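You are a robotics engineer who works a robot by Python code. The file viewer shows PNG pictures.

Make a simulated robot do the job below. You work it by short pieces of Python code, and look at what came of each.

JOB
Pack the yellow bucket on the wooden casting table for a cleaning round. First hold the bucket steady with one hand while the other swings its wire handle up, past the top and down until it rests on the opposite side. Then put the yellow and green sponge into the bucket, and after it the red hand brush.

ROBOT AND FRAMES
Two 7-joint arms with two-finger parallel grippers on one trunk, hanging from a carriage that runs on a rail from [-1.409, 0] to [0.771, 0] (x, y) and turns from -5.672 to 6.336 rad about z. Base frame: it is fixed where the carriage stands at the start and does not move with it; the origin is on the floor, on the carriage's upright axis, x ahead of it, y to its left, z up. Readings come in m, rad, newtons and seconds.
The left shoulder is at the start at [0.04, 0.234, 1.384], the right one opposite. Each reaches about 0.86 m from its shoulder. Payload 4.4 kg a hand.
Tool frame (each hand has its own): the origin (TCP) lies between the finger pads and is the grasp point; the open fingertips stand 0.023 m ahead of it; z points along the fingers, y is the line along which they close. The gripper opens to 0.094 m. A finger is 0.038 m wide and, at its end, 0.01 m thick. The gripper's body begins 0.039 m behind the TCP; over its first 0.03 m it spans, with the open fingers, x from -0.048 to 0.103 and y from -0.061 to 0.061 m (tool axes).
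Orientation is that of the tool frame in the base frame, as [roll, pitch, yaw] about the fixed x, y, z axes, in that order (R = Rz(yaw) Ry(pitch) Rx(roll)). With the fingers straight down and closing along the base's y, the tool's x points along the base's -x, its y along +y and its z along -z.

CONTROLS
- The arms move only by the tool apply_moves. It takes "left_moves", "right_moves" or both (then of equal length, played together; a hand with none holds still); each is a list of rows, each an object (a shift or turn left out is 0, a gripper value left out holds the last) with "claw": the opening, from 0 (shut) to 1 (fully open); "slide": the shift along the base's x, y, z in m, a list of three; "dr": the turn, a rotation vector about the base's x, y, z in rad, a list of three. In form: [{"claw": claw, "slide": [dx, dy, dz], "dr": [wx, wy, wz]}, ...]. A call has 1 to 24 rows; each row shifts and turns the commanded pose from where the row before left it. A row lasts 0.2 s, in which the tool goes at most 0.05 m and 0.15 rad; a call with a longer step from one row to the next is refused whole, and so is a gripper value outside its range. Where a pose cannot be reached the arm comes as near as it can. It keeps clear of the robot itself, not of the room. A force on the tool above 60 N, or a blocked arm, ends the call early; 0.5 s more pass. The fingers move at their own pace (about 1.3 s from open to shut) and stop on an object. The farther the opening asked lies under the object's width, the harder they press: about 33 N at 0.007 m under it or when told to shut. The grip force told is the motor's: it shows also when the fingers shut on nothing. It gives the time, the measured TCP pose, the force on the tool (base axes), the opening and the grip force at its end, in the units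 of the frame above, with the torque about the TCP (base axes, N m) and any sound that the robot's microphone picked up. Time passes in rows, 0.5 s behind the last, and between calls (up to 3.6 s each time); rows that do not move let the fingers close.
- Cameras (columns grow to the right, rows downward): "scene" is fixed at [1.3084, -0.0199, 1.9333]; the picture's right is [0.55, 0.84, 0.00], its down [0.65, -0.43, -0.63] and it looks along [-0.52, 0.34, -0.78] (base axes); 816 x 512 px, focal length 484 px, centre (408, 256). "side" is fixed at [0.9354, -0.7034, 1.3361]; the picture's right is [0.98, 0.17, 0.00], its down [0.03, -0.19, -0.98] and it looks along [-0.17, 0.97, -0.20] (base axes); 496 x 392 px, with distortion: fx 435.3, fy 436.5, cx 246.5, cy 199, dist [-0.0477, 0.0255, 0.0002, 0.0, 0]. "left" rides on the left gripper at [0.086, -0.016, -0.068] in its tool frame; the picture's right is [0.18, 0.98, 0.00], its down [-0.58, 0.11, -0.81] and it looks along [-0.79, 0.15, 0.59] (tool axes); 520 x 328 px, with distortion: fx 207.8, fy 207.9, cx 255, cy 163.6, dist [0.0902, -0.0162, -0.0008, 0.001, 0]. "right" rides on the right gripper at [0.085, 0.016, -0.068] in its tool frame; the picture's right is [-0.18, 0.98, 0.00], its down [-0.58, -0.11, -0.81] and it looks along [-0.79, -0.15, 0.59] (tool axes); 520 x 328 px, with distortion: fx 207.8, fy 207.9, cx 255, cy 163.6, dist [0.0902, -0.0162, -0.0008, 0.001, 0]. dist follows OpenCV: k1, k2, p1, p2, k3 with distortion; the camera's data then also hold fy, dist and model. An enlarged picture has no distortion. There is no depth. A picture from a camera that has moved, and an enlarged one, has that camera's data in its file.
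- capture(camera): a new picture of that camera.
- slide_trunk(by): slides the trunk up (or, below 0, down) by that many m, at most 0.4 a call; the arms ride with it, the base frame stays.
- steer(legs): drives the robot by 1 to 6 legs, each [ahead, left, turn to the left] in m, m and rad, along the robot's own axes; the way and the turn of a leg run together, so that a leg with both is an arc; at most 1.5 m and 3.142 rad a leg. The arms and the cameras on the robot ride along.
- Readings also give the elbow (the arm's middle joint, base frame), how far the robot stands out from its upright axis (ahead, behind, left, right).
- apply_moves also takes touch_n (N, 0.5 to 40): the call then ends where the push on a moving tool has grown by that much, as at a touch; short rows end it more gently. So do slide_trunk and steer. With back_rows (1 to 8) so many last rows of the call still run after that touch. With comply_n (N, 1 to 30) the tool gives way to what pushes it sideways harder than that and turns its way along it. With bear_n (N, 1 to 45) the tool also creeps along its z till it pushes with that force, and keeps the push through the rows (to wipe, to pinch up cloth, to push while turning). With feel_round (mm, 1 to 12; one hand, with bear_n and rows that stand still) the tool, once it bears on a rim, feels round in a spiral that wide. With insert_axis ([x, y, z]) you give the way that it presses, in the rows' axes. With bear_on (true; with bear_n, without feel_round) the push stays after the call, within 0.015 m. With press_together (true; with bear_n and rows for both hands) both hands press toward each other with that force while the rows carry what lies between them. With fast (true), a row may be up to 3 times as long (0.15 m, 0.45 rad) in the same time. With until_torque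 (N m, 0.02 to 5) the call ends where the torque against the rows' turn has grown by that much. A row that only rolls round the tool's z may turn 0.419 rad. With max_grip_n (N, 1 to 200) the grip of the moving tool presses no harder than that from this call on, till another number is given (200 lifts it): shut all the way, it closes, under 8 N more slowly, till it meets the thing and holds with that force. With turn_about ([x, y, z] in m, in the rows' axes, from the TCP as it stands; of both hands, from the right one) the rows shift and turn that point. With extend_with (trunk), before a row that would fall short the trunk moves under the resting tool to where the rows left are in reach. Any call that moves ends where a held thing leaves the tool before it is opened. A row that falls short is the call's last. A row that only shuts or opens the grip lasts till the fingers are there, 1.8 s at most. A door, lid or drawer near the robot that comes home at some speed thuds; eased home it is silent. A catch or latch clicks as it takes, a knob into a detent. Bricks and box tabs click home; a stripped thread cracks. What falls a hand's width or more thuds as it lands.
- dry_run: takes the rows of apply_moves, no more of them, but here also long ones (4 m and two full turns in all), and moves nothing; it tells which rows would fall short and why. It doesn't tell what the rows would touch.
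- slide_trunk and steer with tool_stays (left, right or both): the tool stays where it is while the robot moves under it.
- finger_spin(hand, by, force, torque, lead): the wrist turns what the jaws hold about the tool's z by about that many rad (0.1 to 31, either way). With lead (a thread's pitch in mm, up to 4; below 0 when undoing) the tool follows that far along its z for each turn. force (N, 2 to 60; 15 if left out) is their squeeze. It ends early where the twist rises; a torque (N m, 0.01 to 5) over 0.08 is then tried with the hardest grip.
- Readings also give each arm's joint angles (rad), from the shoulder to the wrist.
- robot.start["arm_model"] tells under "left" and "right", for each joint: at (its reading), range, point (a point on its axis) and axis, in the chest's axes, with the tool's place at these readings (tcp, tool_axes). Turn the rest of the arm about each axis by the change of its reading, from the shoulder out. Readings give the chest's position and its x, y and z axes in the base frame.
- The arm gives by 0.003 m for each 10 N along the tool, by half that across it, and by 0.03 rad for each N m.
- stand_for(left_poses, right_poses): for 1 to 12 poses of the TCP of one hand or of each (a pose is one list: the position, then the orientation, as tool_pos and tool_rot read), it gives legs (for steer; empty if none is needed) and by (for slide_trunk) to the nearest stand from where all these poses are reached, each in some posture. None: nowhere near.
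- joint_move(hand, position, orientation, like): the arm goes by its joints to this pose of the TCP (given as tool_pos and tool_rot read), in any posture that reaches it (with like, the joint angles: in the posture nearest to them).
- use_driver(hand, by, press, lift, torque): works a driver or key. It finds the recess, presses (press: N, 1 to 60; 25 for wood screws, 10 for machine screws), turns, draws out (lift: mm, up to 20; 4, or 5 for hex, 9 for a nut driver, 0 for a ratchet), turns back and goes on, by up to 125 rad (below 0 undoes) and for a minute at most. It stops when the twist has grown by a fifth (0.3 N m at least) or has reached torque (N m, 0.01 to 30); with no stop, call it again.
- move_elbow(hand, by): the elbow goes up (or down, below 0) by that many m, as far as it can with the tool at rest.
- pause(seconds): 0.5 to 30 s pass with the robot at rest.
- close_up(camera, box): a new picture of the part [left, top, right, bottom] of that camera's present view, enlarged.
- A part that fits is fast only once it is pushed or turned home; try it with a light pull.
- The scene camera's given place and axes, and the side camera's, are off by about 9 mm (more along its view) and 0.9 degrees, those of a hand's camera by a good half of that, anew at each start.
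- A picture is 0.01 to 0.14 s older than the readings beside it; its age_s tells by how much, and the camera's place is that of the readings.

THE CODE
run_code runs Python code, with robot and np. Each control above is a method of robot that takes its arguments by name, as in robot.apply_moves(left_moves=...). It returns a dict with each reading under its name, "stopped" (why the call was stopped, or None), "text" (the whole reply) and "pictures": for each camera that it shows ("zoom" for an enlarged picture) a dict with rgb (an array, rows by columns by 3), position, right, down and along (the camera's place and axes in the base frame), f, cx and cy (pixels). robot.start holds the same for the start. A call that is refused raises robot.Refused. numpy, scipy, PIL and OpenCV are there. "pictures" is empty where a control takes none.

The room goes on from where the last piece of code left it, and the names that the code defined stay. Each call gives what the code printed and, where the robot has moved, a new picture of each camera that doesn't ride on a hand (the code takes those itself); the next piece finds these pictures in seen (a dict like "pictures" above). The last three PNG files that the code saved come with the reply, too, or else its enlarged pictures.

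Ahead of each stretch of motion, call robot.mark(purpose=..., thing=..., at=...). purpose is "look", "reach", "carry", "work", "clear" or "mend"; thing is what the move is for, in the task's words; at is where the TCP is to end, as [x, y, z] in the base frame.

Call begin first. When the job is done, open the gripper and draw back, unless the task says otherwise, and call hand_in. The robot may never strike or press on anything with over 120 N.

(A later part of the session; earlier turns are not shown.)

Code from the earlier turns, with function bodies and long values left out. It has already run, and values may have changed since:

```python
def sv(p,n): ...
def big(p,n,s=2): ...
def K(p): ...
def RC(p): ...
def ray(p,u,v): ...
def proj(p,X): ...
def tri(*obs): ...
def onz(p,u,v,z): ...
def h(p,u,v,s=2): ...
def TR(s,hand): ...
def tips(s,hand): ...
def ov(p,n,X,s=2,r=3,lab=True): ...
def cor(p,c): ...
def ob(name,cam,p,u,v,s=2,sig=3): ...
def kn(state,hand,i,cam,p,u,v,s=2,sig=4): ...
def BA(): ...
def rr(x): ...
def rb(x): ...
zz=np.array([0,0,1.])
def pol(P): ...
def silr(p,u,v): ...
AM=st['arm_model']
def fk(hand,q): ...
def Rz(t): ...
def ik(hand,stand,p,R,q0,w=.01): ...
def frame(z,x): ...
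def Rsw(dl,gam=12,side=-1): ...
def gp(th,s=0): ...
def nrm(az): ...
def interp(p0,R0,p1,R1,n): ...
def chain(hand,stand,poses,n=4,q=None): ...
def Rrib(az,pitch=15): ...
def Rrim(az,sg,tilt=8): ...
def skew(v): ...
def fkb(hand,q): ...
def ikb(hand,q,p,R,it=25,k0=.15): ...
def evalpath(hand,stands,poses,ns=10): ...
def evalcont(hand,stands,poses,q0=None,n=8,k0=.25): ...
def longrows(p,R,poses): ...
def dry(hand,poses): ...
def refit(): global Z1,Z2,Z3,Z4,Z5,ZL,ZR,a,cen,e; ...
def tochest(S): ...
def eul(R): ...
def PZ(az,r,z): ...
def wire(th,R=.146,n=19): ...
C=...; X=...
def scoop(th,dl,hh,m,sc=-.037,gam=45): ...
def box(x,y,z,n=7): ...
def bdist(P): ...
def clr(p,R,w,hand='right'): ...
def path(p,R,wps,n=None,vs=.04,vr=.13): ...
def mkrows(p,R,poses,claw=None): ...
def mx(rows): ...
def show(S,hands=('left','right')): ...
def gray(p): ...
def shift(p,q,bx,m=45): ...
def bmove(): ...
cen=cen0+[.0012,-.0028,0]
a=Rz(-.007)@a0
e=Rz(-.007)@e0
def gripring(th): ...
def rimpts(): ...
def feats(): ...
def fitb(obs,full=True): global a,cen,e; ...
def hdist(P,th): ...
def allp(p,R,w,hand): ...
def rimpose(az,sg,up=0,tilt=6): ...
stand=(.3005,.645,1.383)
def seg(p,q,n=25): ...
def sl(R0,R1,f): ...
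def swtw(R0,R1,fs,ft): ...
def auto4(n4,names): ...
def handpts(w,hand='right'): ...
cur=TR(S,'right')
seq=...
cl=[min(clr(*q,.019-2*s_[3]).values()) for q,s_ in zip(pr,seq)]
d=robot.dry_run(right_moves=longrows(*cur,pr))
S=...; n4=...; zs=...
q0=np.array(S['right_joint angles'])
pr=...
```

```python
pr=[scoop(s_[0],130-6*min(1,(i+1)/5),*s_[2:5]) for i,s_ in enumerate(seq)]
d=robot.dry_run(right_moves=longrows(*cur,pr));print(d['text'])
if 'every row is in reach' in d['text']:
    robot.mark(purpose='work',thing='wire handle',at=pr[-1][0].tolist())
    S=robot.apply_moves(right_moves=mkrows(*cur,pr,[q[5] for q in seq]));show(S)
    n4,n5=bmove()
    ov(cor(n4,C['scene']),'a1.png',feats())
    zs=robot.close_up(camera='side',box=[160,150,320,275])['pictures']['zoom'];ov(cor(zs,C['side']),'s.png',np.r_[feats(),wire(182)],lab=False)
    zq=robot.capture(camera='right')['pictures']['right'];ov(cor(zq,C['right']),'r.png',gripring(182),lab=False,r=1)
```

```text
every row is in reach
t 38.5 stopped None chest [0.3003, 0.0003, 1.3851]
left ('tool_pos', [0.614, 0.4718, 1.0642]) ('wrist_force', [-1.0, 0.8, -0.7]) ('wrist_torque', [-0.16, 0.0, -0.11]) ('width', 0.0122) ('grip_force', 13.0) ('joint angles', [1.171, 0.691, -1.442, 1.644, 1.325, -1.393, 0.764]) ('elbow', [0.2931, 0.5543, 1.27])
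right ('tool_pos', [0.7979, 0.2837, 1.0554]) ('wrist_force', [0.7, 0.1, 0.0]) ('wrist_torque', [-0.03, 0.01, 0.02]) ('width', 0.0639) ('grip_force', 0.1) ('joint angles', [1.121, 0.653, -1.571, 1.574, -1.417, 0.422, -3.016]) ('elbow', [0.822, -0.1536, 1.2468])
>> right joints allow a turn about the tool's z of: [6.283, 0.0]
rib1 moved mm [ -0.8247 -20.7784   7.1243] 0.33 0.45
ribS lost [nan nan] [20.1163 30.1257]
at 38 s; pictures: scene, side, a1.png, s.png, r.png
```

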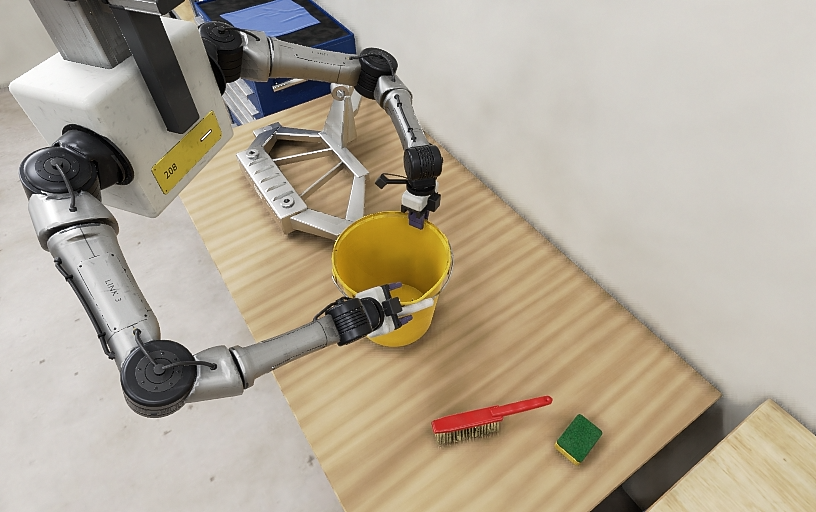

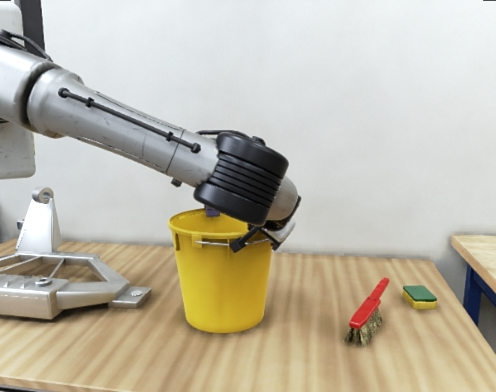

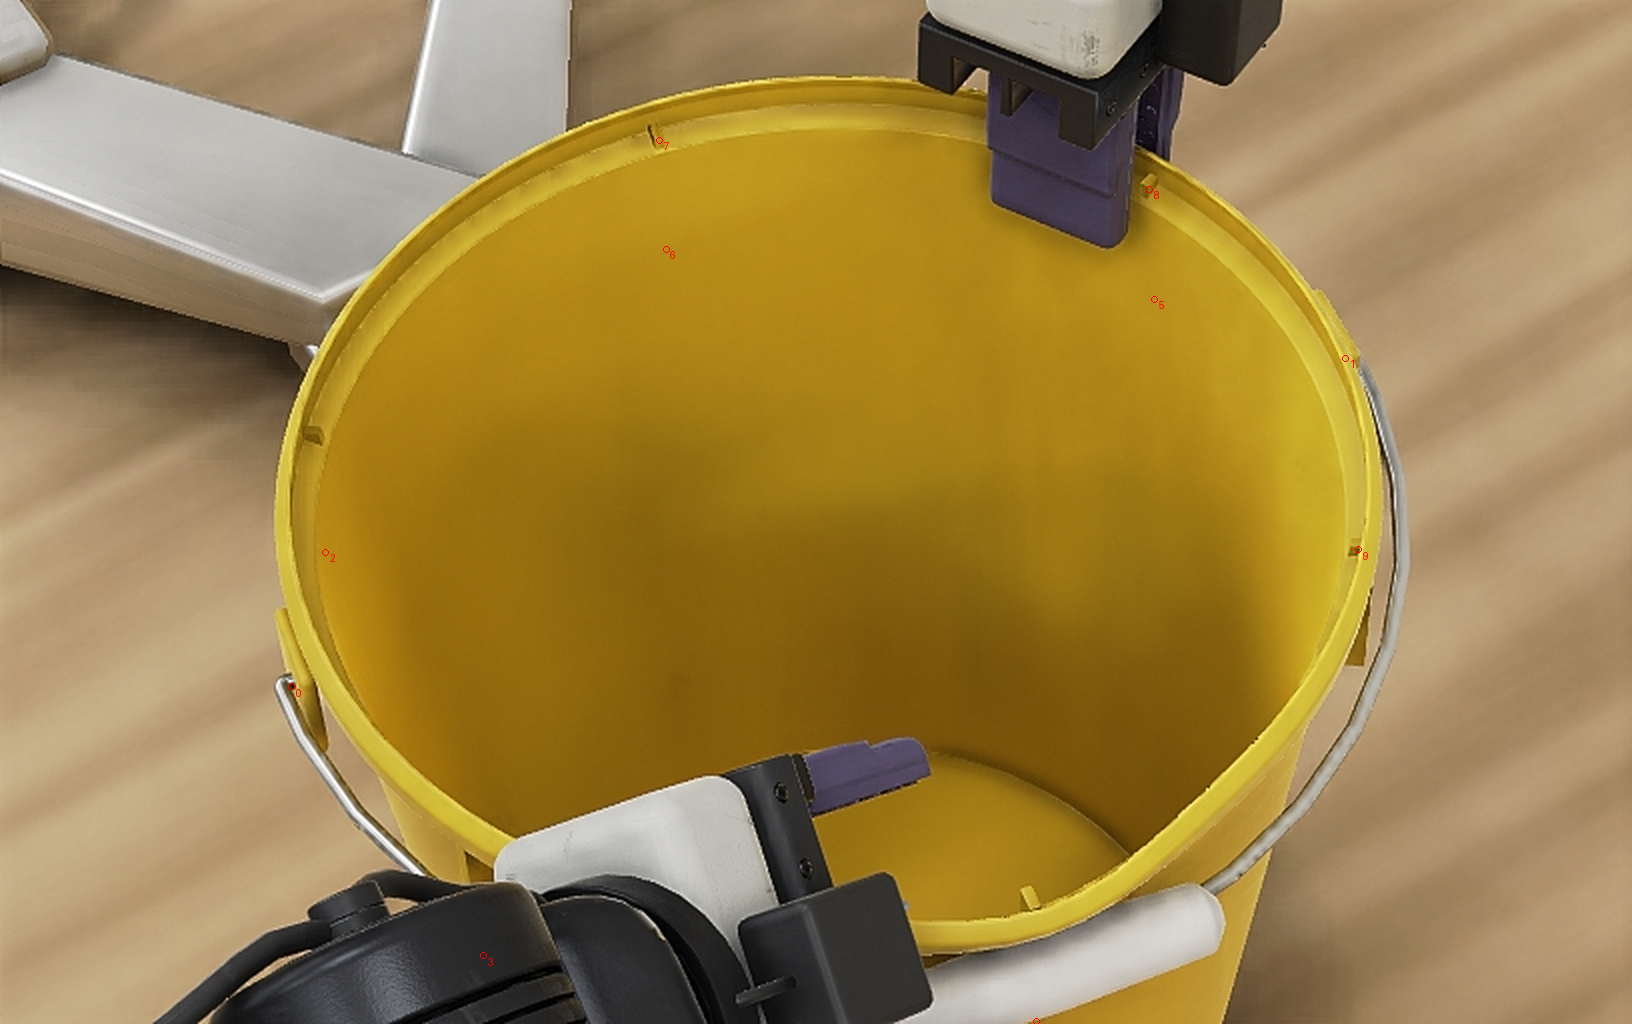

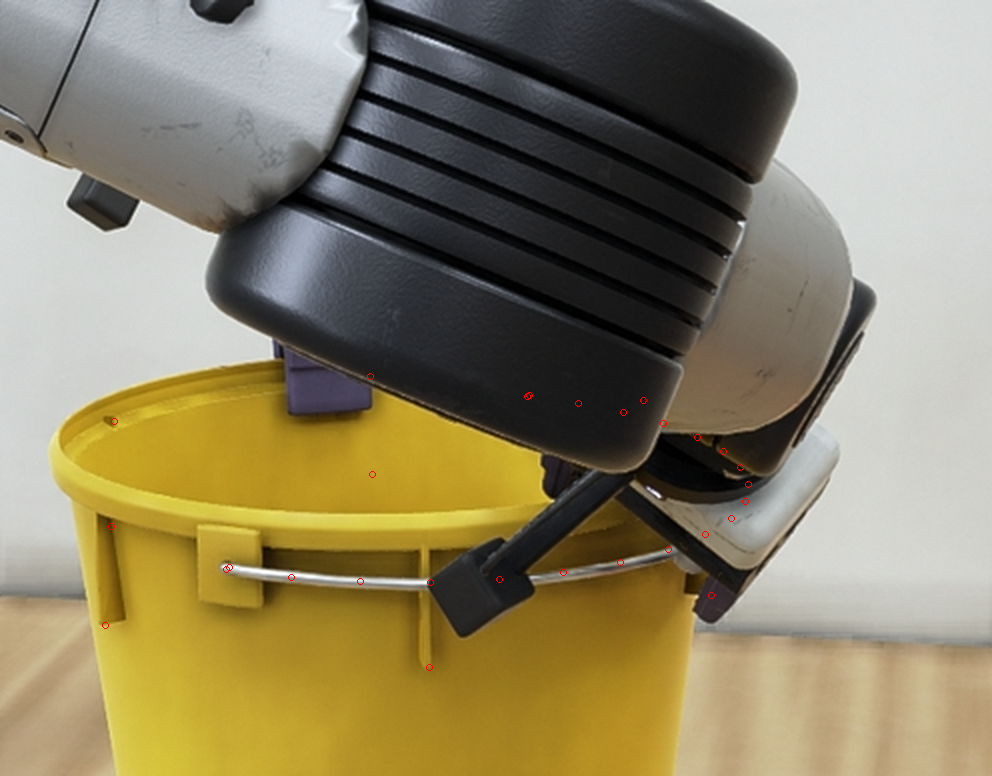

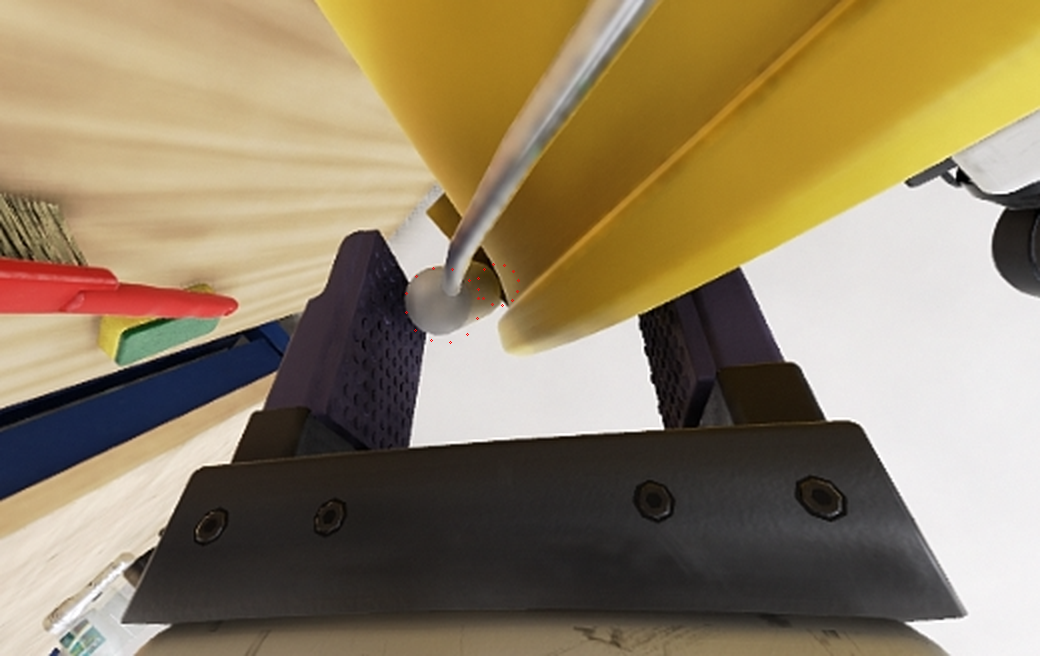

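```python
fitb([(n,'scene',n4,u,v) for n,u,v in [('A',656,137),('B',1148,185),('C',1355,548),('piv',292,683)]]+[(n,'side',zs,u,v) for n,u,v in [('A',109,421),('piv',224,567),('rib1',426,665)]])
sp=np.mean([X[n] for n in('s1','s2','s3','s4')],0);sl_=(X['s3']+X['s4']-X['s1']-X['s2'])/2;ss=(X['s2']+X['s3']-X['s1']-X['s4'])/2;print(sp,sl_,ss)
sl_[2]=0;sl_/=np.linalg.norm(sl_)
Rsp=frame(-zz,-sl_);Psp=np.array([sp[0],sp[1],.8285])
def hv(d):return np.array([np.cos(np.radians(d)),np.sin(np.radians(d)),0])
def fclr(J):
    P=np.r_[seg(J[3],J[4],10),seg(J[4],J[5],25)];rad=np.r_[np.linspace(.07,.05,10),np.linspace(.045,.036,25)];return round(1000*(bdist(P)-rad).min())
for stn in [(.77,1.57,1.384),(.77,1.75,1.384),(.77,1.95,1.384),(.77,2.15,1.384),(.77,1.75,1.43),(.77,1.95,1.46)]:
    print(stn)
    for q0 in ([1.0,.7,-1.5,.8,-1.6,1.0,-1.5],[1.3,.7,-2.2,.8,-2.2,.6,-1.5]):
        q,er,J=ik('right',stn,Psp,Rsp,np.array(q0));print('  sponge',q.round(2),round(er,3),J[3].round(2))
        f=hv(125);Pin=np.r_[cen[:2],.833]+.036*f;Rin=frame(-zz,-f)
        for p,R in path(Psp,Rsp,[(Psp+[-.1,-.03,.25],Rsp),(Pin+[0,0,.29],Rin),(Pin,Rin)]):q,er,J=ik('right',stn,p,R,q)
        print('  bucket',q.round(2),round(er,3),J[3].round(2),fclr(J),clr(Pin,Rin,.075))
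```

```text
shift mm [ 2.8986  0.3537 -0.2747] rot deg [-0.1077 -0.0103 -2.9198] res 1.2286584716336506
[1.2018 0.5127 0.83  ] [-0.0172  0.0883 -0.0003] [ 0.0589  0.0122 -0.0008]
(0.77, 1.57, 1.384)
  sponge [ 1.06  0.76 -1.95  1.05 -1.58  0.75 -2.95] 0.029 [1.24 0.29 1.23]
  bucket [ 1.02 -0.15 -2.08  1.13 -1.96  1.   -2.21] 0.0 [0.92 0.34 1.18] -19 {'fm': np.float64(7.0), 'fp': np.float64(7.0), 'body': np.float64(23.6), 'cam': np.float64(30.5)}
  sponge [ 1.06  0.76 -1.97  1.05 -1.57  0.74 -2.95] 0.029 [1.24 0.29 1.23]
  bucket [ 1.02 -0.15 -2.09  1.13 -1.96  1.   -2.21] 0.0 [0.92 0.34 1.18] -19 {'fm': np.float64(7.0), 'fp': np.float64(7.0), 'body': np.float64(23.6), 'cam': np.float64(30.5)}
(0.77, 1.75, 1.384)
  sponge [ 0.82  1.01 -1.65  1.16 -1.69  0.76 -2.93] 0.0 [1.26 0.3  1.23]
  bucket [ 0.89  0.09 -1.81  1.29 -2.2   1.16 -2.15] 0.0 [0.95 0.36 1.14] -43 {'fm': np.float64(7.0), 'fp': np.float64(7.0), 'body': np.float64(23.6), 'cam': np.float64(30.5)}
  sponge [ 1.02  0.98 -1.99  1.16 -1.52  0.64 -2.93] 0.001 [1.25 0.32 1.25]
  bucket [ 1.02  0.04 -2.02  1.29 -2.05  1.03 -2.06] 0.0 [0.93 0.39 1.18] -25 {'fm': np.float64(7.0), 'fp': np.float64(7.0), 'body': np.float64(23.6), 'cam': np.float64(30.5)}
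(0.77, 1.95, 1.384)
  sponge [ 0.68  1.23 -1.66  1.29 -1.62  0.59 -2.86] 0.0 [1.26 0.34 1.26]
  bucket [ 0.83  0.3  -1.7   1.46 -2.28  1.2  -2.03] 0.0 [0.95 0.4  1.13] -42 {'fm': np.float64(7.0), 'fp': np.float64(7.0), 'body': np.float64(23.6), 'cam': np.float64(30.5)}
  sponge [ 0.95  1.2  -2.07  1.29 -1.48  0.48 -2.86] 0.001 [1.24 0.36 1.28]
  bucket [ 0.98  0.26 -1.94  1.46 -2.16  1.06 -1.91] 0.0 [0.93 0.43 1.17] -32 {'fm': np.float64(7.0), 'fp': np.float64(7.0), 'body': np.float64(23.6), 'cam': np.float64(30.5)}
(0.77, 2.15, 1.384)
  sponge [ 0.47  1.39 -1.7   1.35 -1.44  0.35 -2.87] 0.001 [1.23 0.39 1.29]
  bucket [ 0.69  0.5  -1.53  1.6  -2.38  1.25 -1.95] 0.0 [0.95 0.43 1.12] -42 {'fm': np.float64(7.0), 'fp': np.float64(7.0), 'body': np.float64(23.6), 'cam': np.float64(30.5)}
  sponge [ 0.76  1.37 -2.06  1.35 -1.33  0.29 -2.91] 0.001 [1.21 0.41 1.3 ]
  bucket [ 0.84  0.49 -1.74  1.6  -2.3   1.14 -1.84] 0.0 [0.93 0.46 1.15] -42 {'fm': np.float64(7.0), 'fp': np.float64(7.0), 'body': np.float64(23.6), 'cam': np.float64(30.5)}
(0.77, 1.75, 1.43)
  sponge [ 0.85  0.9  -1.83  1.02 -1.58  0.63 -2.95] 0.03 [1.23 0.31 1.26]
  bucket [ 0.88  0.02 -1.93  1.11 -2.13  1.01 -2.18] 0.0 [0.92 0.35 1.18] -20 {'fm': np.float64(7.0), 'fp': np.float64(7.0), 'body': np.float64(23.6), 'cam': np.float64(30.5)}
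  sponge [ 0.86  0.9  -1.85  1.02 -1.57  0.62 -2.95] 0.03 [1.23 0.32 1.26]
  bucket [ 0.88  0.02 -1.93  1.11 -2.13  1.01 -2.18] 0.0 [0.92 0.35 1.18] -20 {'fm': np.float64(7.0), 'fp': np.float64(7.0), 'body': np.float64(23.6), 'cam': np.float64(30.5)}
(0.77, 1.95, 1.46)
  sponge [ 0.54  1.04 -1.58  1.02 -1.57  0.52 -2.95] 0.034 [1.22 0.34 1.27]
  bucket [ 0.71  0.21 -1.67  1.16 -2.33  1.05 -2.16] 0.0 [0.93 0.36 1.17] -28 {'fm': np.float64(7.0), 'fp': np.float64(7.0), 'body': np.float64(23.6), 'cam': np.float64(30.5)}
  sponge [ 0.55  1.04 -1.61  1.02 -1.56  0.52 -2.95] 0.034 [1.22 0.34 1.28]
  bucket [ 0.71  0.21 -1.67  1.16 -2.33  1.05 -2.16] 0.0 [0.93 0.36 1.17] -28 {'fm': np.float64(7.0), 'fp': np.float64(7.0), 'body': np.float64(23.6), 'cam': np.float64(30.5)}
at 38 s; pictures: none, as the robot has not moved
```

```python
def sols(hand,stn,p,R,N=150):
    B=Rz(stn[1]);o=np.array([stn[0],0,stn[2]]);rg=np.array(AM[hand]['range']);q=rg[:,0]+np.random.RandomState(1).rand(N,7)*(rg[:,1]-rg[:,0])
    q,m=ikb(hand,q,np.tile(B.T@(p-o),(N,1)),np.tile(B.T@R,(N,1,1)),50,0.);q=q[m>.03];m=m[m>.03]
    return q,m,(fkb(hand,q)[2]@B.T+o if len(q) else [])
for hand,stn,fa in [('right',(.77,1.57,1.384),120),('right',(.77,1.75,1.384),120),('right',(.77,1.95,1.384),125),('right',(.77,2.15,1.384),130),('right',(.77,1.75,1.43),120),('right',(.77,1.95,1.46),125),('right',(.77,2.15,1.48),130),('right',(.72,1.9,1.384),115),('left',(.77,.3,1.384),100),('left',(.77,.45,1.33),90)]:
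    f=hv(fa);Pin=np.r_[cen[:2],.835]+.027*f;Rin=frame(-zz,-f)
    q,m,J=sols(hand,stn,Pin,Rin,400);c=np.array([fclr(j) for j in J]);q2,m2,J2=sols(hand,stn,Psp,Rsp)
    print(hand,stn,'sponge margin',m2.max().round(2) if len(m2) else None)
    for lim in (.05,.25):
        ok=np.where(m>lim)[0]
        if len(ok):i=ok[c[ok].argmax()];print('    ',c[i],q[i].round(2),J[i][3].round(2))
```

```text
right (0.77, 1.57, 1.384) sponge margin 0.96
     22 [ 1.23 -0.3  -2.49  1.18 -1.62  0.71 -2.  ] [0.87 0.36 1.24]
     -16 [ 1.06 -0.14 -2.14  1.18  1.21 -0.97  1.07] [0.92 0.35 1.19]
right (0.77, 1.75, 1.384) sponge margin 1.13
     9 [ 1.22 -0.08 -2.37  1.34  1.31 -0.78  1.33] [0.88 0.41 1.23]
     -1 [ 1.17 -0.03 -2.27  1.34  1.24 -0.85  1.3 ] [0.9  0.41 1.22]
right (0.77, 1.95, 1.384) sponge margin 1.23
     18 [ 1.29  0.06 -2.46  1.49 -1.93  0.69 -1.63] [0.84 0.45 1.26]
     3 [ 1.21  0.14 -2.31  1.49  1.15 -0.81  1.44] [0.87 0.45 1.23]
right (0.77, 2.15, 1.384) sponge margin 1.17
     19 [ 1.31  0.21 -2.51  1.63 -2.09  0.65 -1.45] [0.8  0.49 1.27]
     -3 [ 1.17  0.36 -2.26  1.63 -2.15  0.84 -1.62] [0.86 0.49 1.23]
right (0.77, 1.75, 1.43) sponge margin 0.92
     23 [ 1.13 -0.14 -2.45  1.16 -1.76  0.69 -1.89] [0.87 0.39 1.25]
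     8 [ 1.06 -0.07 -2.29  1.16 -1.89  0.8  -1.93] [0.89 0.38 1.23]
right (0.77, 1.95, 1.46) sponge margin 0.92
     29 [ 1.09  0.01 -2.45  1.21  1.25 -0.63  1.35] [0.84 0.42 1.27]
     17 [ 1.03  0.08 -2.31  1.21  1.16 -0.73  1.29] [0.86 0.41 1.25]
right (0.77, 2.15, 1.48) sponge margin 0.89
     34 [ 1.07  0.15 -2.49  1.28 -2.03  0.56 -1.63] [0.8  0.45 1.28]
     18 [ 0.97  0.26 -2.24  1.28  1.01 -0.71  1.38] [0.84 0.45 1.25]
right (0.72, 1.9, 1.384) sponge margin 1.11
     16 [ 1.3   0.12 -2.49  1.58  1.12 -0.67  1.71] [0.84 0.46 1.26]
     -1 [ 1.2   0.23 -2.31  1.58  1.06 -0.81  1.6 ] [0.88 0.45 1.23]
left (0.77, 0.3, 1.384) sponge margin 0.78
     -5 [-0.69  1.23 -0.81  2.05  0.05 -0.74  2.75] [0.56 0.54 1.26]
     -5 [-0.69  1.23 -0.81  2.05  0.05 -0.74  2.75] [0.56 0.54 1.26]
left (0.77, 0.45, 1.33) sponge margin 0.79
     -14 [ 0.87  1.34 -2.42  2.23  0.06 -0.81  2.82] [0.61 0.58 1.24]
     -15 [ 0.14  1.41 -1.6   2.23  0.16 -0.82  2.59] [0.56 0.56 1.24]
at 38 s; pictures: none, as the robot has not moved
```

```python
def Rdown(f,pitch):t=np.radians(pitch);return frame(-zz*np.cos(t)-f*np.sin(t),-f)
bn=(X['bn1']+X['bn2'])/2;ub=X['hole']-bn;ub[2]=0;ub/=np.linalg.norm(ub);Pb=np.r_[(bn+.185*ub)[:2],.865]
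Psp[2]=.834
for stn,fa in [((.77,1.75,1.384),120),((.77,1.75,1.43),120),((.77,1.95,1.384),125),((.77,1.95,1.45),125),((.77,2.1,1.47),130),((.77,2.1,1.47),150)]:
  for pt in (0,12):
    f=hv(fa);Pin=np.r_[cen[:2],.843]+.025*f;Rin=Rdown(f,pt)
    q,m,J=sols('right',stn,Pin,Rin,500);c=np.array([fclr(j) for j in J]);q2,m2,J2=sols('right',stn,Psp,Rdown(sl_,pt));q3,m3,J3=sols('right',stn,Pb,Rdown(ub,22))
    print(stn,fa,pt,'sponge',m2.max().round(2) if len(m2) else None,'brush',m3.max().round(2) if len(m3) else None,{k:float(v) for k,v in clr(Pin,Rin,.075).items()})
    print('    ',[(t,int(c[i]),round(J[i][3][2],3)) for t in (-2.45,-2.3,-2.15,-2.0) for i in [np.abs(q[:,2]-t).argmin()]])
```

```text
(0.77, 1.75, 1.384) 120 0 sponge 1.13 brush 0.93 {'fm': 17.0, 'fp': 17.0, 'body': 35.4, 'cam': 21.0}
     [(-2.45, 14, np.float64(1.242)), (-2.3, 6, np.float64(1.229)), (-2.15, -8, np.float64(1.207)), (-2.0, -27, np.float64(1.174))]
(0.77, 1.75, 1.384) 120 12 sponge 0.97 brush 0.93 {'fm': 13.6, 'fp': 13.6, 'body': 22.5, 'cam': 40.1}
     [(-2.45, 23, np.float64(1.254)), (-2.3, 9, np.float64(1.228)), (-2.15, -6, np.float64(1.203)), (-2.0, -16, np.float64(1.185))]
(0.77, 1.75, 1.43) 120 0 sponge 0.95 brush 0.98 {'fm': 17.0, 'fp': 17.0, 'body': 35.4, 'cam': 21.0}
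     [(-2.45, 27, np.float64(1.259)), (-2.3, 13, np.float64(1.238)), (-2.15, -3, np.float64(1.213)), (-2.0, -16, np.float64(1.192))]
(0.77, 1.75, 1.43) 120 12 sponge 0.77 brush 0.98 {'fm': 13.6, 'fp': 13.6, 'body': 22.5, 'cam': 40.1}
     [(-2.45, 28, np.float64(1.253)), (-2.3, 18, np.float64(1.237)), (-2.15, 5, np.float64(1.216)), (-2.0, -5, np.float64(1.2))]
(0.77, 1.95, 1.384) 125 0 sponge 1.21 brush 0.87 {'fm': 17.0, 'fp': 17.0, 'body': 35.4, 'cam': 21.0}
     [(-2.45, 21, np.float64(1.26)), (-2.3, 6, np.float64(1.235)), (-2.15, -11, np.float64(1.206)), (-2.0, -25, np.float64(1.18))]
(0.77, 1.95, 1.384) 125 12 sponge 1.1 brush 0.87 {'fm': 13.6, 'fp': 13.6, 'body': 22.5, 'cam': 40.1}
     [(-2.45, 19, np.float64(1.263)), (-2.3, 8, np.float64(1.24)), (-2.15, -6, np.float64(1.214)), (-2.0, -18, np.float64(1.189))]
(0.77, 1.95, 1.45) 125 0 sponge 1.0 brush 1.09 {'fm': 17.0, 'fp': 17.0, 'body': 35.4, 'cam': 21.0}
     [(-2.45, 29, np.float64(1.269)), (-2.3, 18, np.float64(1.252)), (-2.15, 5, np.float64(1.231)), (-2.0, -10, np.float64(1.205))]
(0.77, 1.95, 1.45) 125 12 sponge 0.84 brush 1.09 {'fm': 13.6, 'fp': 13.6, 'body': 22.5, 'cam': 40.1}
     [(-2.45, 28, np.float64(1.267)), (-2.3, 21, np.float64(1.253)), (-2.15, 11, np.float64(1.234)), (-2.0, -1, np.float64(1.212))]
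(0.77, 2.1, 1.47) 130 0 sponge 0.96 brush 1.11 {'fm': 17.0, 'fp': 17.0, 'body': 35.4, 'cam': 21.0}
     [(-2.45, 34, np.float64(1.279)), (-2.3, 22, np.float64(1.261)), (-2.15, 13, np.float64(1.245)), (-2.0, 1, np.float64(1.226))]
(0.77, 2.1, 1.47) 130 12 sponge 0.81 brush 1.11 {'fm': 13.6, 'fp': 13.6, 'body': 22.5, 'cam': 40.1}
     [(-2.45, 27, np.float64(1.274)), (-2.3, 22, np.float64(1.262)), (-2.15, 15, np.float64(1.245)), (-2.0, 8, np.float64(1.23))]
(0.77, 2.1, 1.47) 150 0 sponge 0.96 brush 1.11 {'fm': 17.0, 'fp': 17.0, 'body': 35.4, 'cam': 21.0}
     [(-2.45, 38, np.float64(1.275)), (-2.3, 28, np.float64(1.261)), (-2.15, 19, np.float64(1.247)), (-2.0, 6, np.float64(1.226))]
(0.77, 2.1, 1.47) 150 12 sponge 0.81 brush 1.11 {'fm': 13.6, 'fp': 13.6, 'body': 22.5, 'cam': 40.1}
     [(-2.45, 29, np.float64(1.276)), (-2.3, 29, np.float64(1.259)), (-2.15, 26, np.float64(1.24)), (-2.0, 17, np.float64(1.226))]
at 38 s; pictures: none, as the robot has not moved
```

```python
p0,R0_=TR(S,'right');dd=np.cos(np.radians(124))*e-np.sin(np.radians(124))*zz
pr=path(p0,R0_,[(p0-.05*dd-.015*a,Rsw(120,43)),(np.array([.90,.08,1.15]),Rsw(98,22))],n=11,vs=.03)
pL,RL=TR(S,'left');ups=[0,0,0,0,0,0,.008,.025,.045,.06,.068];pl=[(pL-u*RL[:,2],RL) for u in ups]
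print([min(clr(*q,.094).values()) for q in pr],[round(1000*hdist(allp(*q,.064,'right'),182).min()) for q in pr],mx(mkrows(p0,R0_,pr)))
rr_=mkrows(p0,R0_,pr,.094);lr=mkrows(pL,RL,pl)
for r in lr[3:]:r['claw']=1.
d=robot.dry_run(right_moves=rr_,left_moves=lr);print(d['text'])
if 'every row is in reach' in d['text']:
    robot.mark(purpose='clear',thing='wire handle and yellow bucket',at=pr[-1][0].tolist())
    S=robot.apply_moves(right_moves=rr_,left_moves=lr);show(S)
    n4,n5=bmove();ov(cor(n4,C['scene']),'a1.png',np.r_[feats(),wire(182)],lab=False);ov(cor(n5,C['side']),'s.png',np.r_[feats(),wire(182)],lab=False)
```

```text
[np.float64(27.1), np.float64(33.0), np.float64(34.2), np.float64(43.1), np.float64(59.2), np.float64(78.1), np.float64(101.1), np.float64(124.1), np.float64(147.4), np.float64(165.0), np.float64(174.5)] [6, 13, 37, 59, 74, 92, 113, 137, 159, 175, 184] (11, np.float64(0.033), np.float64(0.072))
right hand would fall short: row 9, 10 (row 9: joint 7 at its end (1 is at the shoulder); short by 0.031 m and 0.07 rad; another posture of the arm reaches the last pose; with extend_with the robot looks for a place from which the rows are in reach)
at 38 s; pictures: scene, side
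```

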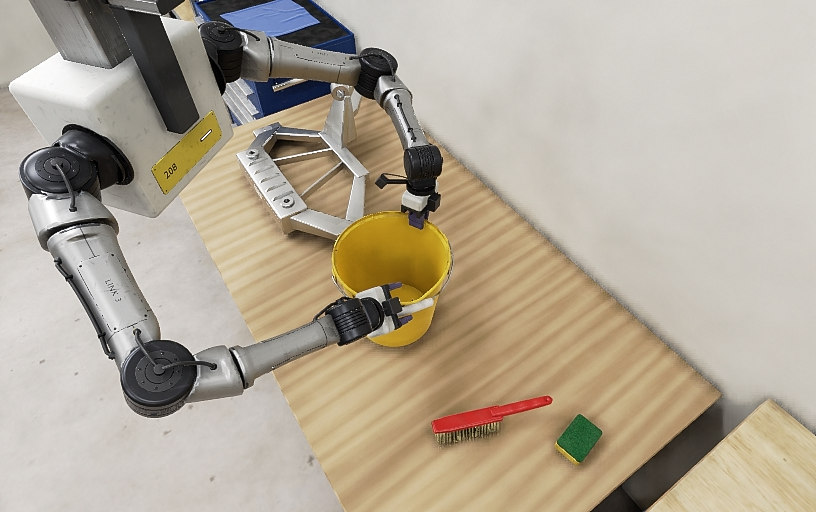

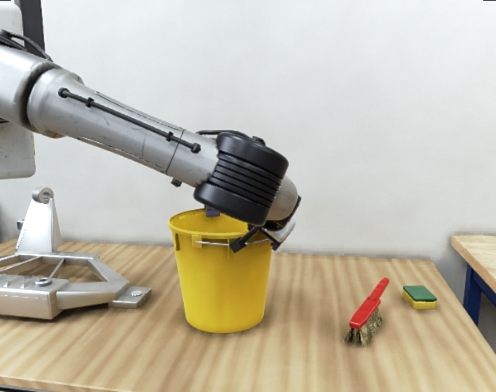

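```python
pr=path(p0,R0_,[(p0-.05*dd-.015*a,Rsw(118,43)),(np.array([.90,.08,1.15]),Rdown(hv(45),-25))],n=12,vs=.03)
ups=[0,0,0,0,0,0,.006,.02,.038,.054,.064,.068];pl=[(pL-u*RL[:,2],RL) for u in ups]
print([min(clr(*q,.064).values()) for q in pr],[round(1000*hdist(allp(*q,.064,'right'),182).min()) for q in pr],mx(mkrows(p0,R0_,pr)))
rr_=mkrows(p0,R0_,pr,.094);lr=mkrows(pL,RL,pl)
for r in lr[3:]:r['claw']=1.
d=robot.dry_run(right_moves=rr_,left_moves=lr);print(d['text'])
if 'every row is in reach' in d['text']:
    robot.mark(purpose='clear',thing='wire handle and yellow bucket',at=pr[-1][0].tolist())
    S=robot.apply_moves(right_moves=rr_,left_moves=lr);show(S)
    n4,n5=bmove();ov(cor(n4,C['scene']),'a1.png',np.r_[feats(),wire(182)],lab=False);ov(cor(n5,C['side']),'s.png',np.r_[feats(),wire(182)],lab=False)
```

```text
[np.float64(13.6), np.float64(18.6), np.float64(22.2), np.float64(34.4), np.float64(49.0), np.float64(66.1), np.float64(85.6), np.float64(107.2), np.float64(130.9), np.float64(156.8), np.float64(175.3), np.float64(185.0)] [6, 12, 33, 52, 64, 78, 94, 112, 133, 156, 173, 182] (12, np.float64(0.03), np.float64(0.092))
every row is in reach
t 41.3 stopped None chest [0.2992, 0.0, 1.385]
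left ('tool_pos', [0.6117, 0.4774, 1.1312]) ('wrist_force', [0.2, 0.6, -0.4]) ('wrist_torque', [0.03, -0.02, -0.05]) ('width', 0.094) ('grip_force', 0.1) ('joint angles', [1.278, 0.728, -1.415, 1.714, 1.412, -1.489, 0.792]) ('elbow', [0.286, 0.5651, 1.302])
right ('tool_pos', [0.8985, 0.081, 1.1498]) ('wrist_force', [-0.2, 0.0, 0.4]) ('wrist_torque', [-0.02, -0.03, -0.03]) ('width', 0.0939) ('grip_force', 0.0) ('joint angles', [1.545, 1.056, -1.798, 1.997, -2.047, 1.07, -2.192]) ('elbow', [0.8288, -0.2825, 1.3715])
>> left joints allow a turn about the tool's z of: [3.665, -2.269]
>> right joints allow a turn about the tool's z of: [5.411, -0.873]
rib1 moved mm [ -7.5215   1.0792 -15.4297] 0.49 0.53
ribS lost [nan nan] [1.8027 2.8139]
at 41 s; pictures: scene, side, a1.png, s.png
```

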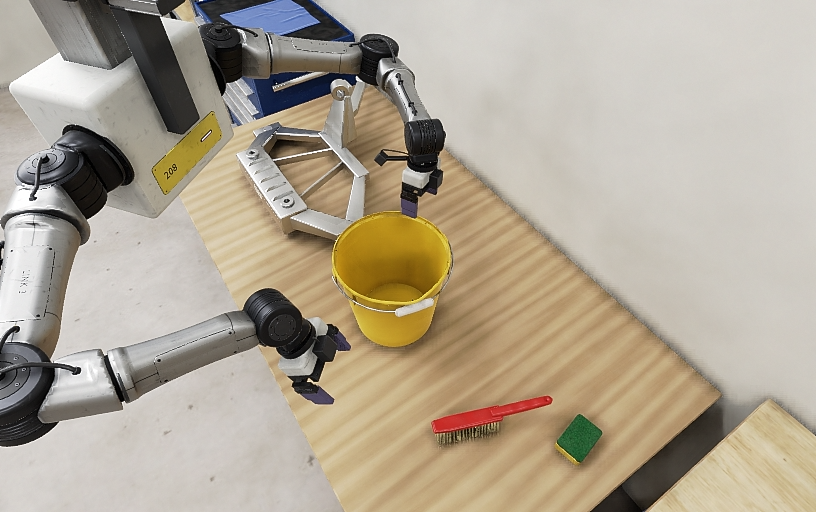

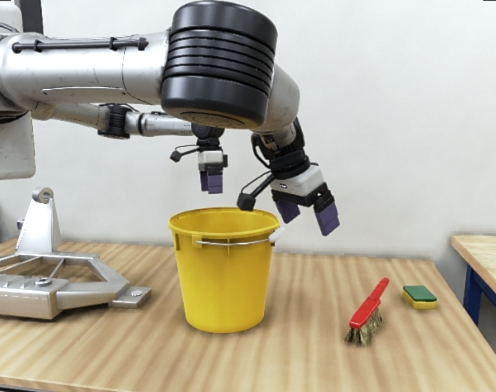

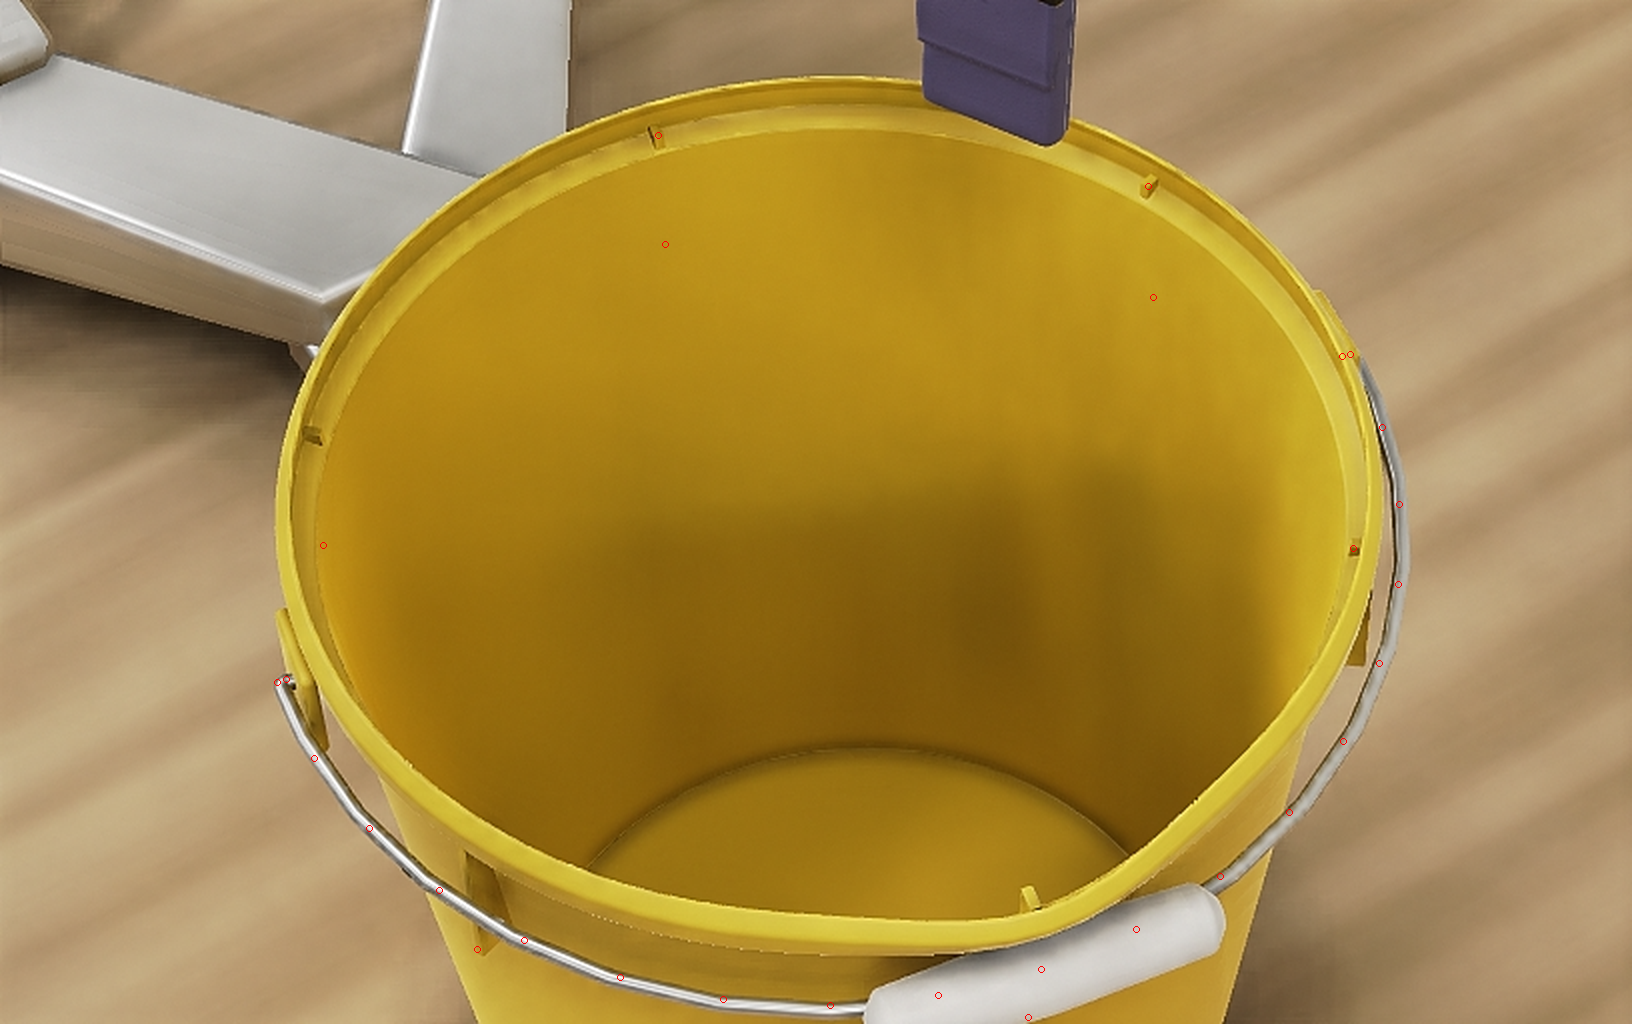

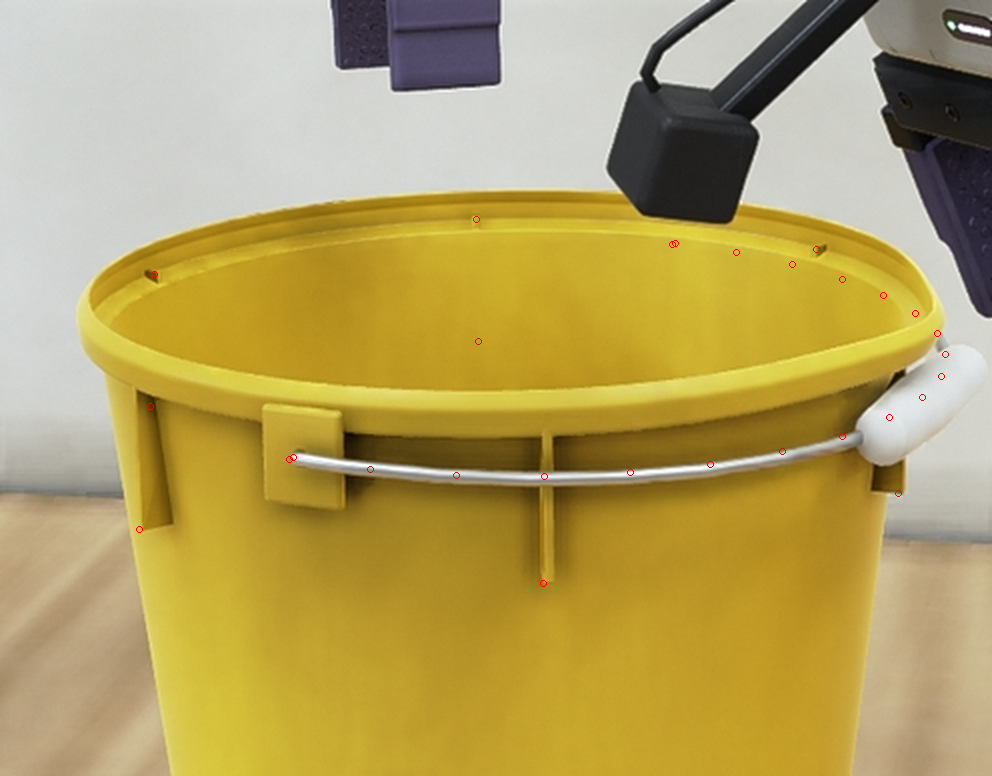

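```python
robot.mark(purpose='reach',thing='yellow and green sponge',at=Psp.tolist())
S=robot.slide_trunk(by=0.075);show(S,[])
hd=S['robot x, y, heading'][2];dx=.766-S['robot x, y, heading'][0]
S=robot.steer(legs=[[dx*np.cos(hd),-dx*np.sin(hd),0],[0,0,2.03-hd]]);show(S);print(S['robot x, y, heading'])
```

```text
t 42.7 stopped None chest [0.3005, -0.0005, 1.46]
t 49.0 stopped None chest [0.769, 0.0011, 1.4597]
left ('tool_pos', [0.3523, 0.3887, 1.206]) ('wrist_force', [-0.1, -0.5, 0.0]) ('wrist_torque', [0.0, -0.01, -0.02]) ('width', 0.094) ('grip_force', 0.1) ('joint angles', [1.279, 0.728, -1.419, 1.712, 1.414, -1.485, 0.792]) ('elbow', [0.2084, 0.0818, 1.3776])
right ('tool_pos', [0.7922, 0.603, 1.2243]) ('wrist_force', [0.0, 0.2, -0.8]) ('wrist_torque', [0.0, -0.01, 0.0]) ('width', 0.0939) ('grip_force', 0.1) ('joint angles', [1.545, 1.056, -1.799, 1.995, -2.046, 1.07, -2.194]) ('elbow', [1.1392, 0.4709, 1.4456])
[0.7674, -0.0022, 2.042]
at 49 s; pictures: scene, side
```

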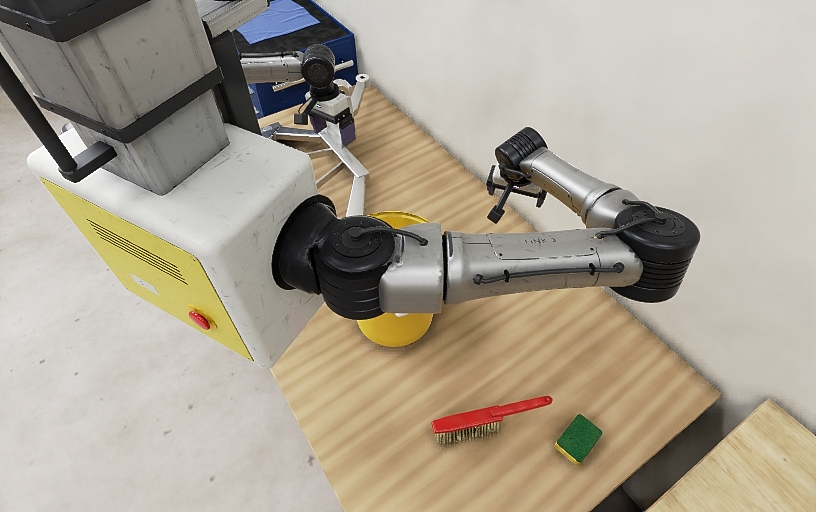

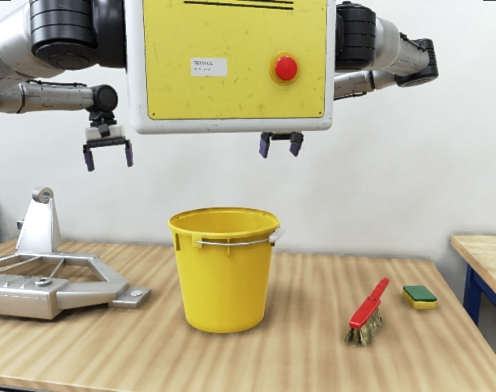

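```python
ax=np.array(S['chest axes'][0]);stand=(.769,np.arctan2(ax[1],ax[0]),1.46);print(stand)
p0,R0_=TR(S,'right');qs=np.array(S['right_joint angles'])
for pt in (6,0):
    Rs=Rdown(sl_,pt);pr=path(p0,R0_,[(Psp+[-.06,0,.17],Rs),(Psp+[0,0,.06],Rs),(Psp,Rs)]);print(pt,mx(mkrows(p0,R0_,pr)));dry('right',pr)
    q,m,J=sols('right',stand,Psp,Rs,300);o=np.argsort(q[:,2])
    for i in o[:60:6]:print('   ',q[i].round(2),J[i][3].round(2))
for fa in (150,165,180):
  for pt,off in ((0,.03),(6,.027)):
    f=hv(fa);Pin=np.r_[cen[:2],.843]+off*f;Rin=Rdown(f,pt)
    q,m,J=sols('right',stand,Pin,Rin,500);c=np.array([fclr(j) for j in J])
    print(fa,pt,{k:float(v) for k,v in clr(Pin,Rin,.075).items()},[(t,int(c[i]),float(round(J[i][3][2],3))) for t in (-2.45,-2.3,-2.15,-2.0) for i in [np.abs(q[:,2]-t).argmin()]],q[np.abs(q[:,2]+2.35).argmin()].round(2))
```

```text
(0.769, np.float64(2.0422702518510425), 1.46)
6 (19, np.float64(0.04), np.float64(0.057))
right right hand would fall short: row 18, 19 (row 18: joint 7 at its end (1 is at the shoulder); short by 0.019 m and 0.0 rad; another posture of the arm reaches the last pose; with extend_with the robot looks for a place from which the rows are in reach)
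    [ 0.88  0.99 -2.4   0.96  2.56 -0.38 -0.31] [1.16 0.42 1.3 ]
    [ 0.74  1.05 -2.1   0.96  2.21 -0.45 -0.13] [1.18 0.4  1.29]
    [ 0.68  1.06 -1.98  0.96  2.1  -0.48 -0.08] [1.18 0.39 1.29]
    [ 0.55  1.08 -1.72  0.96  1.91 -0.55 -0.02] [1.19 0.38 1.28]
    [ 0.42  1.08 -1.47  0.96  1.76 -0.62  0.01] [1.2  0.36 1.28]
    [ 0.18  1.04 -1.    0.96  1.5  -0.76  0.03] [1.21 0.33 1.25]
    [ 0.02  0.96 -0.62  0.96  1.28 -0.89 -0.01] [1.21 0.3  1.23]
    [-0.05  0.88 -0.38  0.96  1.13 -0.99 -0.05] [1.2  0.28 1.21]
    [-0.1   0.73 -0.01  0.96  0.85 -1.14 -0.17] [1.18 0.26 1.18]
    [-0.04  0.52  0.41  0.96  0.49 -1.29 -0.37] [1.13 0.24 1.14]
0 (19, np.float64(0.04), np.float64(0.05))
right every row is in reach
    [ 0.91  1.   -2.48  1.02 -0.36  0.22  2.64] [1.16 0.42 1.31]
    [ 0.68  1.09 -1.99  1.02  2.06 -0.34 -0.04] [1.19 0.39 1.3 ]
    [ 0.65  1.1  -1.94  1.02  2.02 -0.35 -0.02] [1.2  0.39 1.3 ]
    [ 0.54  1.11 -1.73  1.02  1.86 -0.41  0.04] [1.2  0.37 1.29]
    [ 0.2   1.09 -1.14  1.02  1.54 -0.58  0.09] [1.22 0.33 1.27]
    [ 0.09  1.06 -0.91  1.02  1.43 -0.65  0.08] [1.22 0.32 1.26]
    [-0.1   0.93 -0.43  1.02  1.17 -0.83 -0.  ] [1.22 0.28 1.22]
    [-0.16  0.78 -0.08  1.02  0.95 -0.99 -0.11] [1.2  0.25 1.19]
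    [-0.11  0.52  0.41  1.02 -2.58  1.2   2.78] [1.14 0.23 1.14]
    [-0.03  0.4   0.64  1.02  0.36 -1.27 -0.5 ] [1.1  0.23 1.12]
150 0 {'fm': 17.0, 'fp': 17.0, 'body': 30.5, 'cam': 25.8} [(-2.45, 39, 1.274), (-2.3, 27, 1.255), (-2.15, 14, 1.235), (-2.0, 3, 1.217)] [ 1.07  0.14 -2.33  1.3   1.11 -0.71  1.01]
150 6 {'fm': 15.1, 'fp': 15.1, 'body': 29.2, 'cam': 32.0} [(-2.45, 42, 1.273), (-2.3, 32, 1.257), (-2.15, 21, 1.238), (-2.0, 9, 1.219)] [ 1.08  0.1  -2.35  1.25  1.31 -0.76  0.87]
165 0 {'fm': 17.0, 'fp': 17.0, 'body': 30.5, 'cam': 25.8} [(-2.45, 45, 1.275), (-2.3, 32, 1.255), (-2.15, 19, 1.236), (-2.0, 4, 1.214)] [ 1.07  0.12 -2.34  1.31  1.1  -0.72  0.77]
165 6 {'fm': 15.1, 'fp': 15.1, 'body': 29.2, 'cam': 32.0} [(-2.45, 44, 1.273), (-2.3, 37, 1.253), (-2.15, 24, 1.234), (-2.0, 13, 1.217)] [ 1.06  0.09 -2.34  1.26  1.25 -0.79  0.66]
180 0 {'fm': 17.0, 'fp': 17.0, 'body': 30.5, 'cam': 25.8} [(-2.45, 48, 1.273), (-2.3, 34, 1.253), (-2.15, 18, 1.23), (-2.0, 5, 1.212)] [ 1.07  0.11 -2.35  1.32  1.09 -0.72  0.54]
180 6 {'fm': 15.1, 'fp': 15.1, 'body': 29.2, 'cam': 32.0} [(-2.45, 44, 1.265), (-2.3, 41, 1.252), (-2.15, 26, 1.231), (-2.0, 15, 1.216)] [ 1.06  0.08 -2.35  1.28  1.2  -0.81  0.46]
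at 49 s; pictures: scene, side
```

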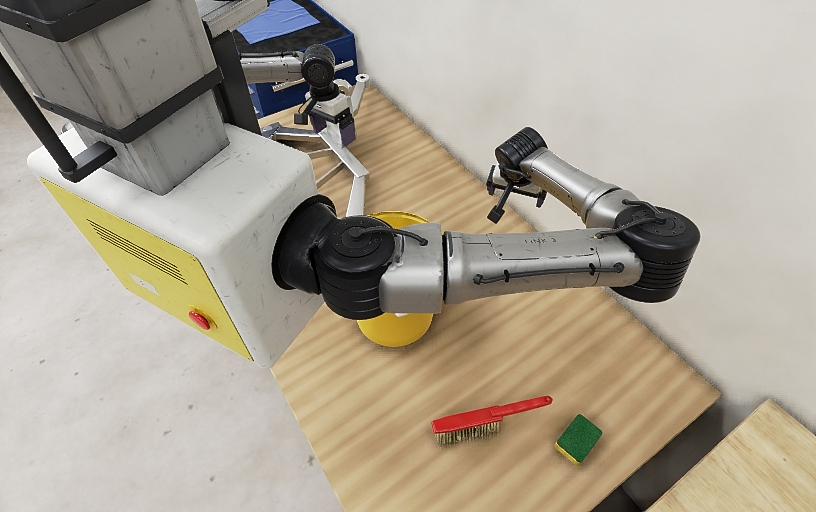

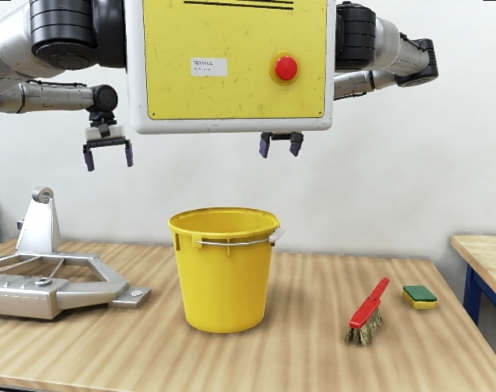

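```python
Rs=Rdown(sl_,-8);Psp=np.array([sp[0],sp[1],.834])-.002*sl_
pr=path(p0,R0_,[(Psp+[-.09,0,.17],Rs),(Psp-.055*Rs[:,2],Rs)]);q=qs
for p,R in pr+[(Psp,Rs)]:q,er,J=ik('right',stand,p,R,q)
print(q,er,min(min(clr(*x,.094).values()) for x in pr))
d=robot.dry_run(right_moves=longrows(p0,R0_,pr+[(Psp,Rs)]));print(d['text'])
if 'every row is in reach' in d['text']:
    robot.mark(purpose='reach',thing='yellow and green sponge',at=Psp.tolist())
    S=robot.apply_moves(right_moves=mkrows(p0,R0_,pr,.094));show(S,['right'])
    zq=robot.capture(camera='right')['pictures']['right'];ov(cor(zq,C['right']),'r.png',[X[n] for n in('s1','s2','s3','s4')])
```

```text
[ 0.5658  1.1401 -1.8467  1.0989 -1.3783  0.1864 -2.952 ] 0.001929275571565677 138.9
every row is in reach
t 52.9 stopped None chest [0.769, 0.001, 1.4592]
right ('tool_pos', [1.2034, 0.5053, 0.889]) ('wrist_force', [0.1, 0.9, 0.4]) ('wrist_torque', [-0.02, -0.04, 0.01]) ('width', 0.0939) ('grip_force', 0.1) ('joint angles', [0.855, 1.283, -2.138, 1.344, -1.728, 0.176, -2.559]) ('elbow', [1.232, 0.3808, 1.3591])
>> right joints allow a turn about the tool's z of: [5.585, -0.873]
at 53 s; pictures: scene, side, r.png
```

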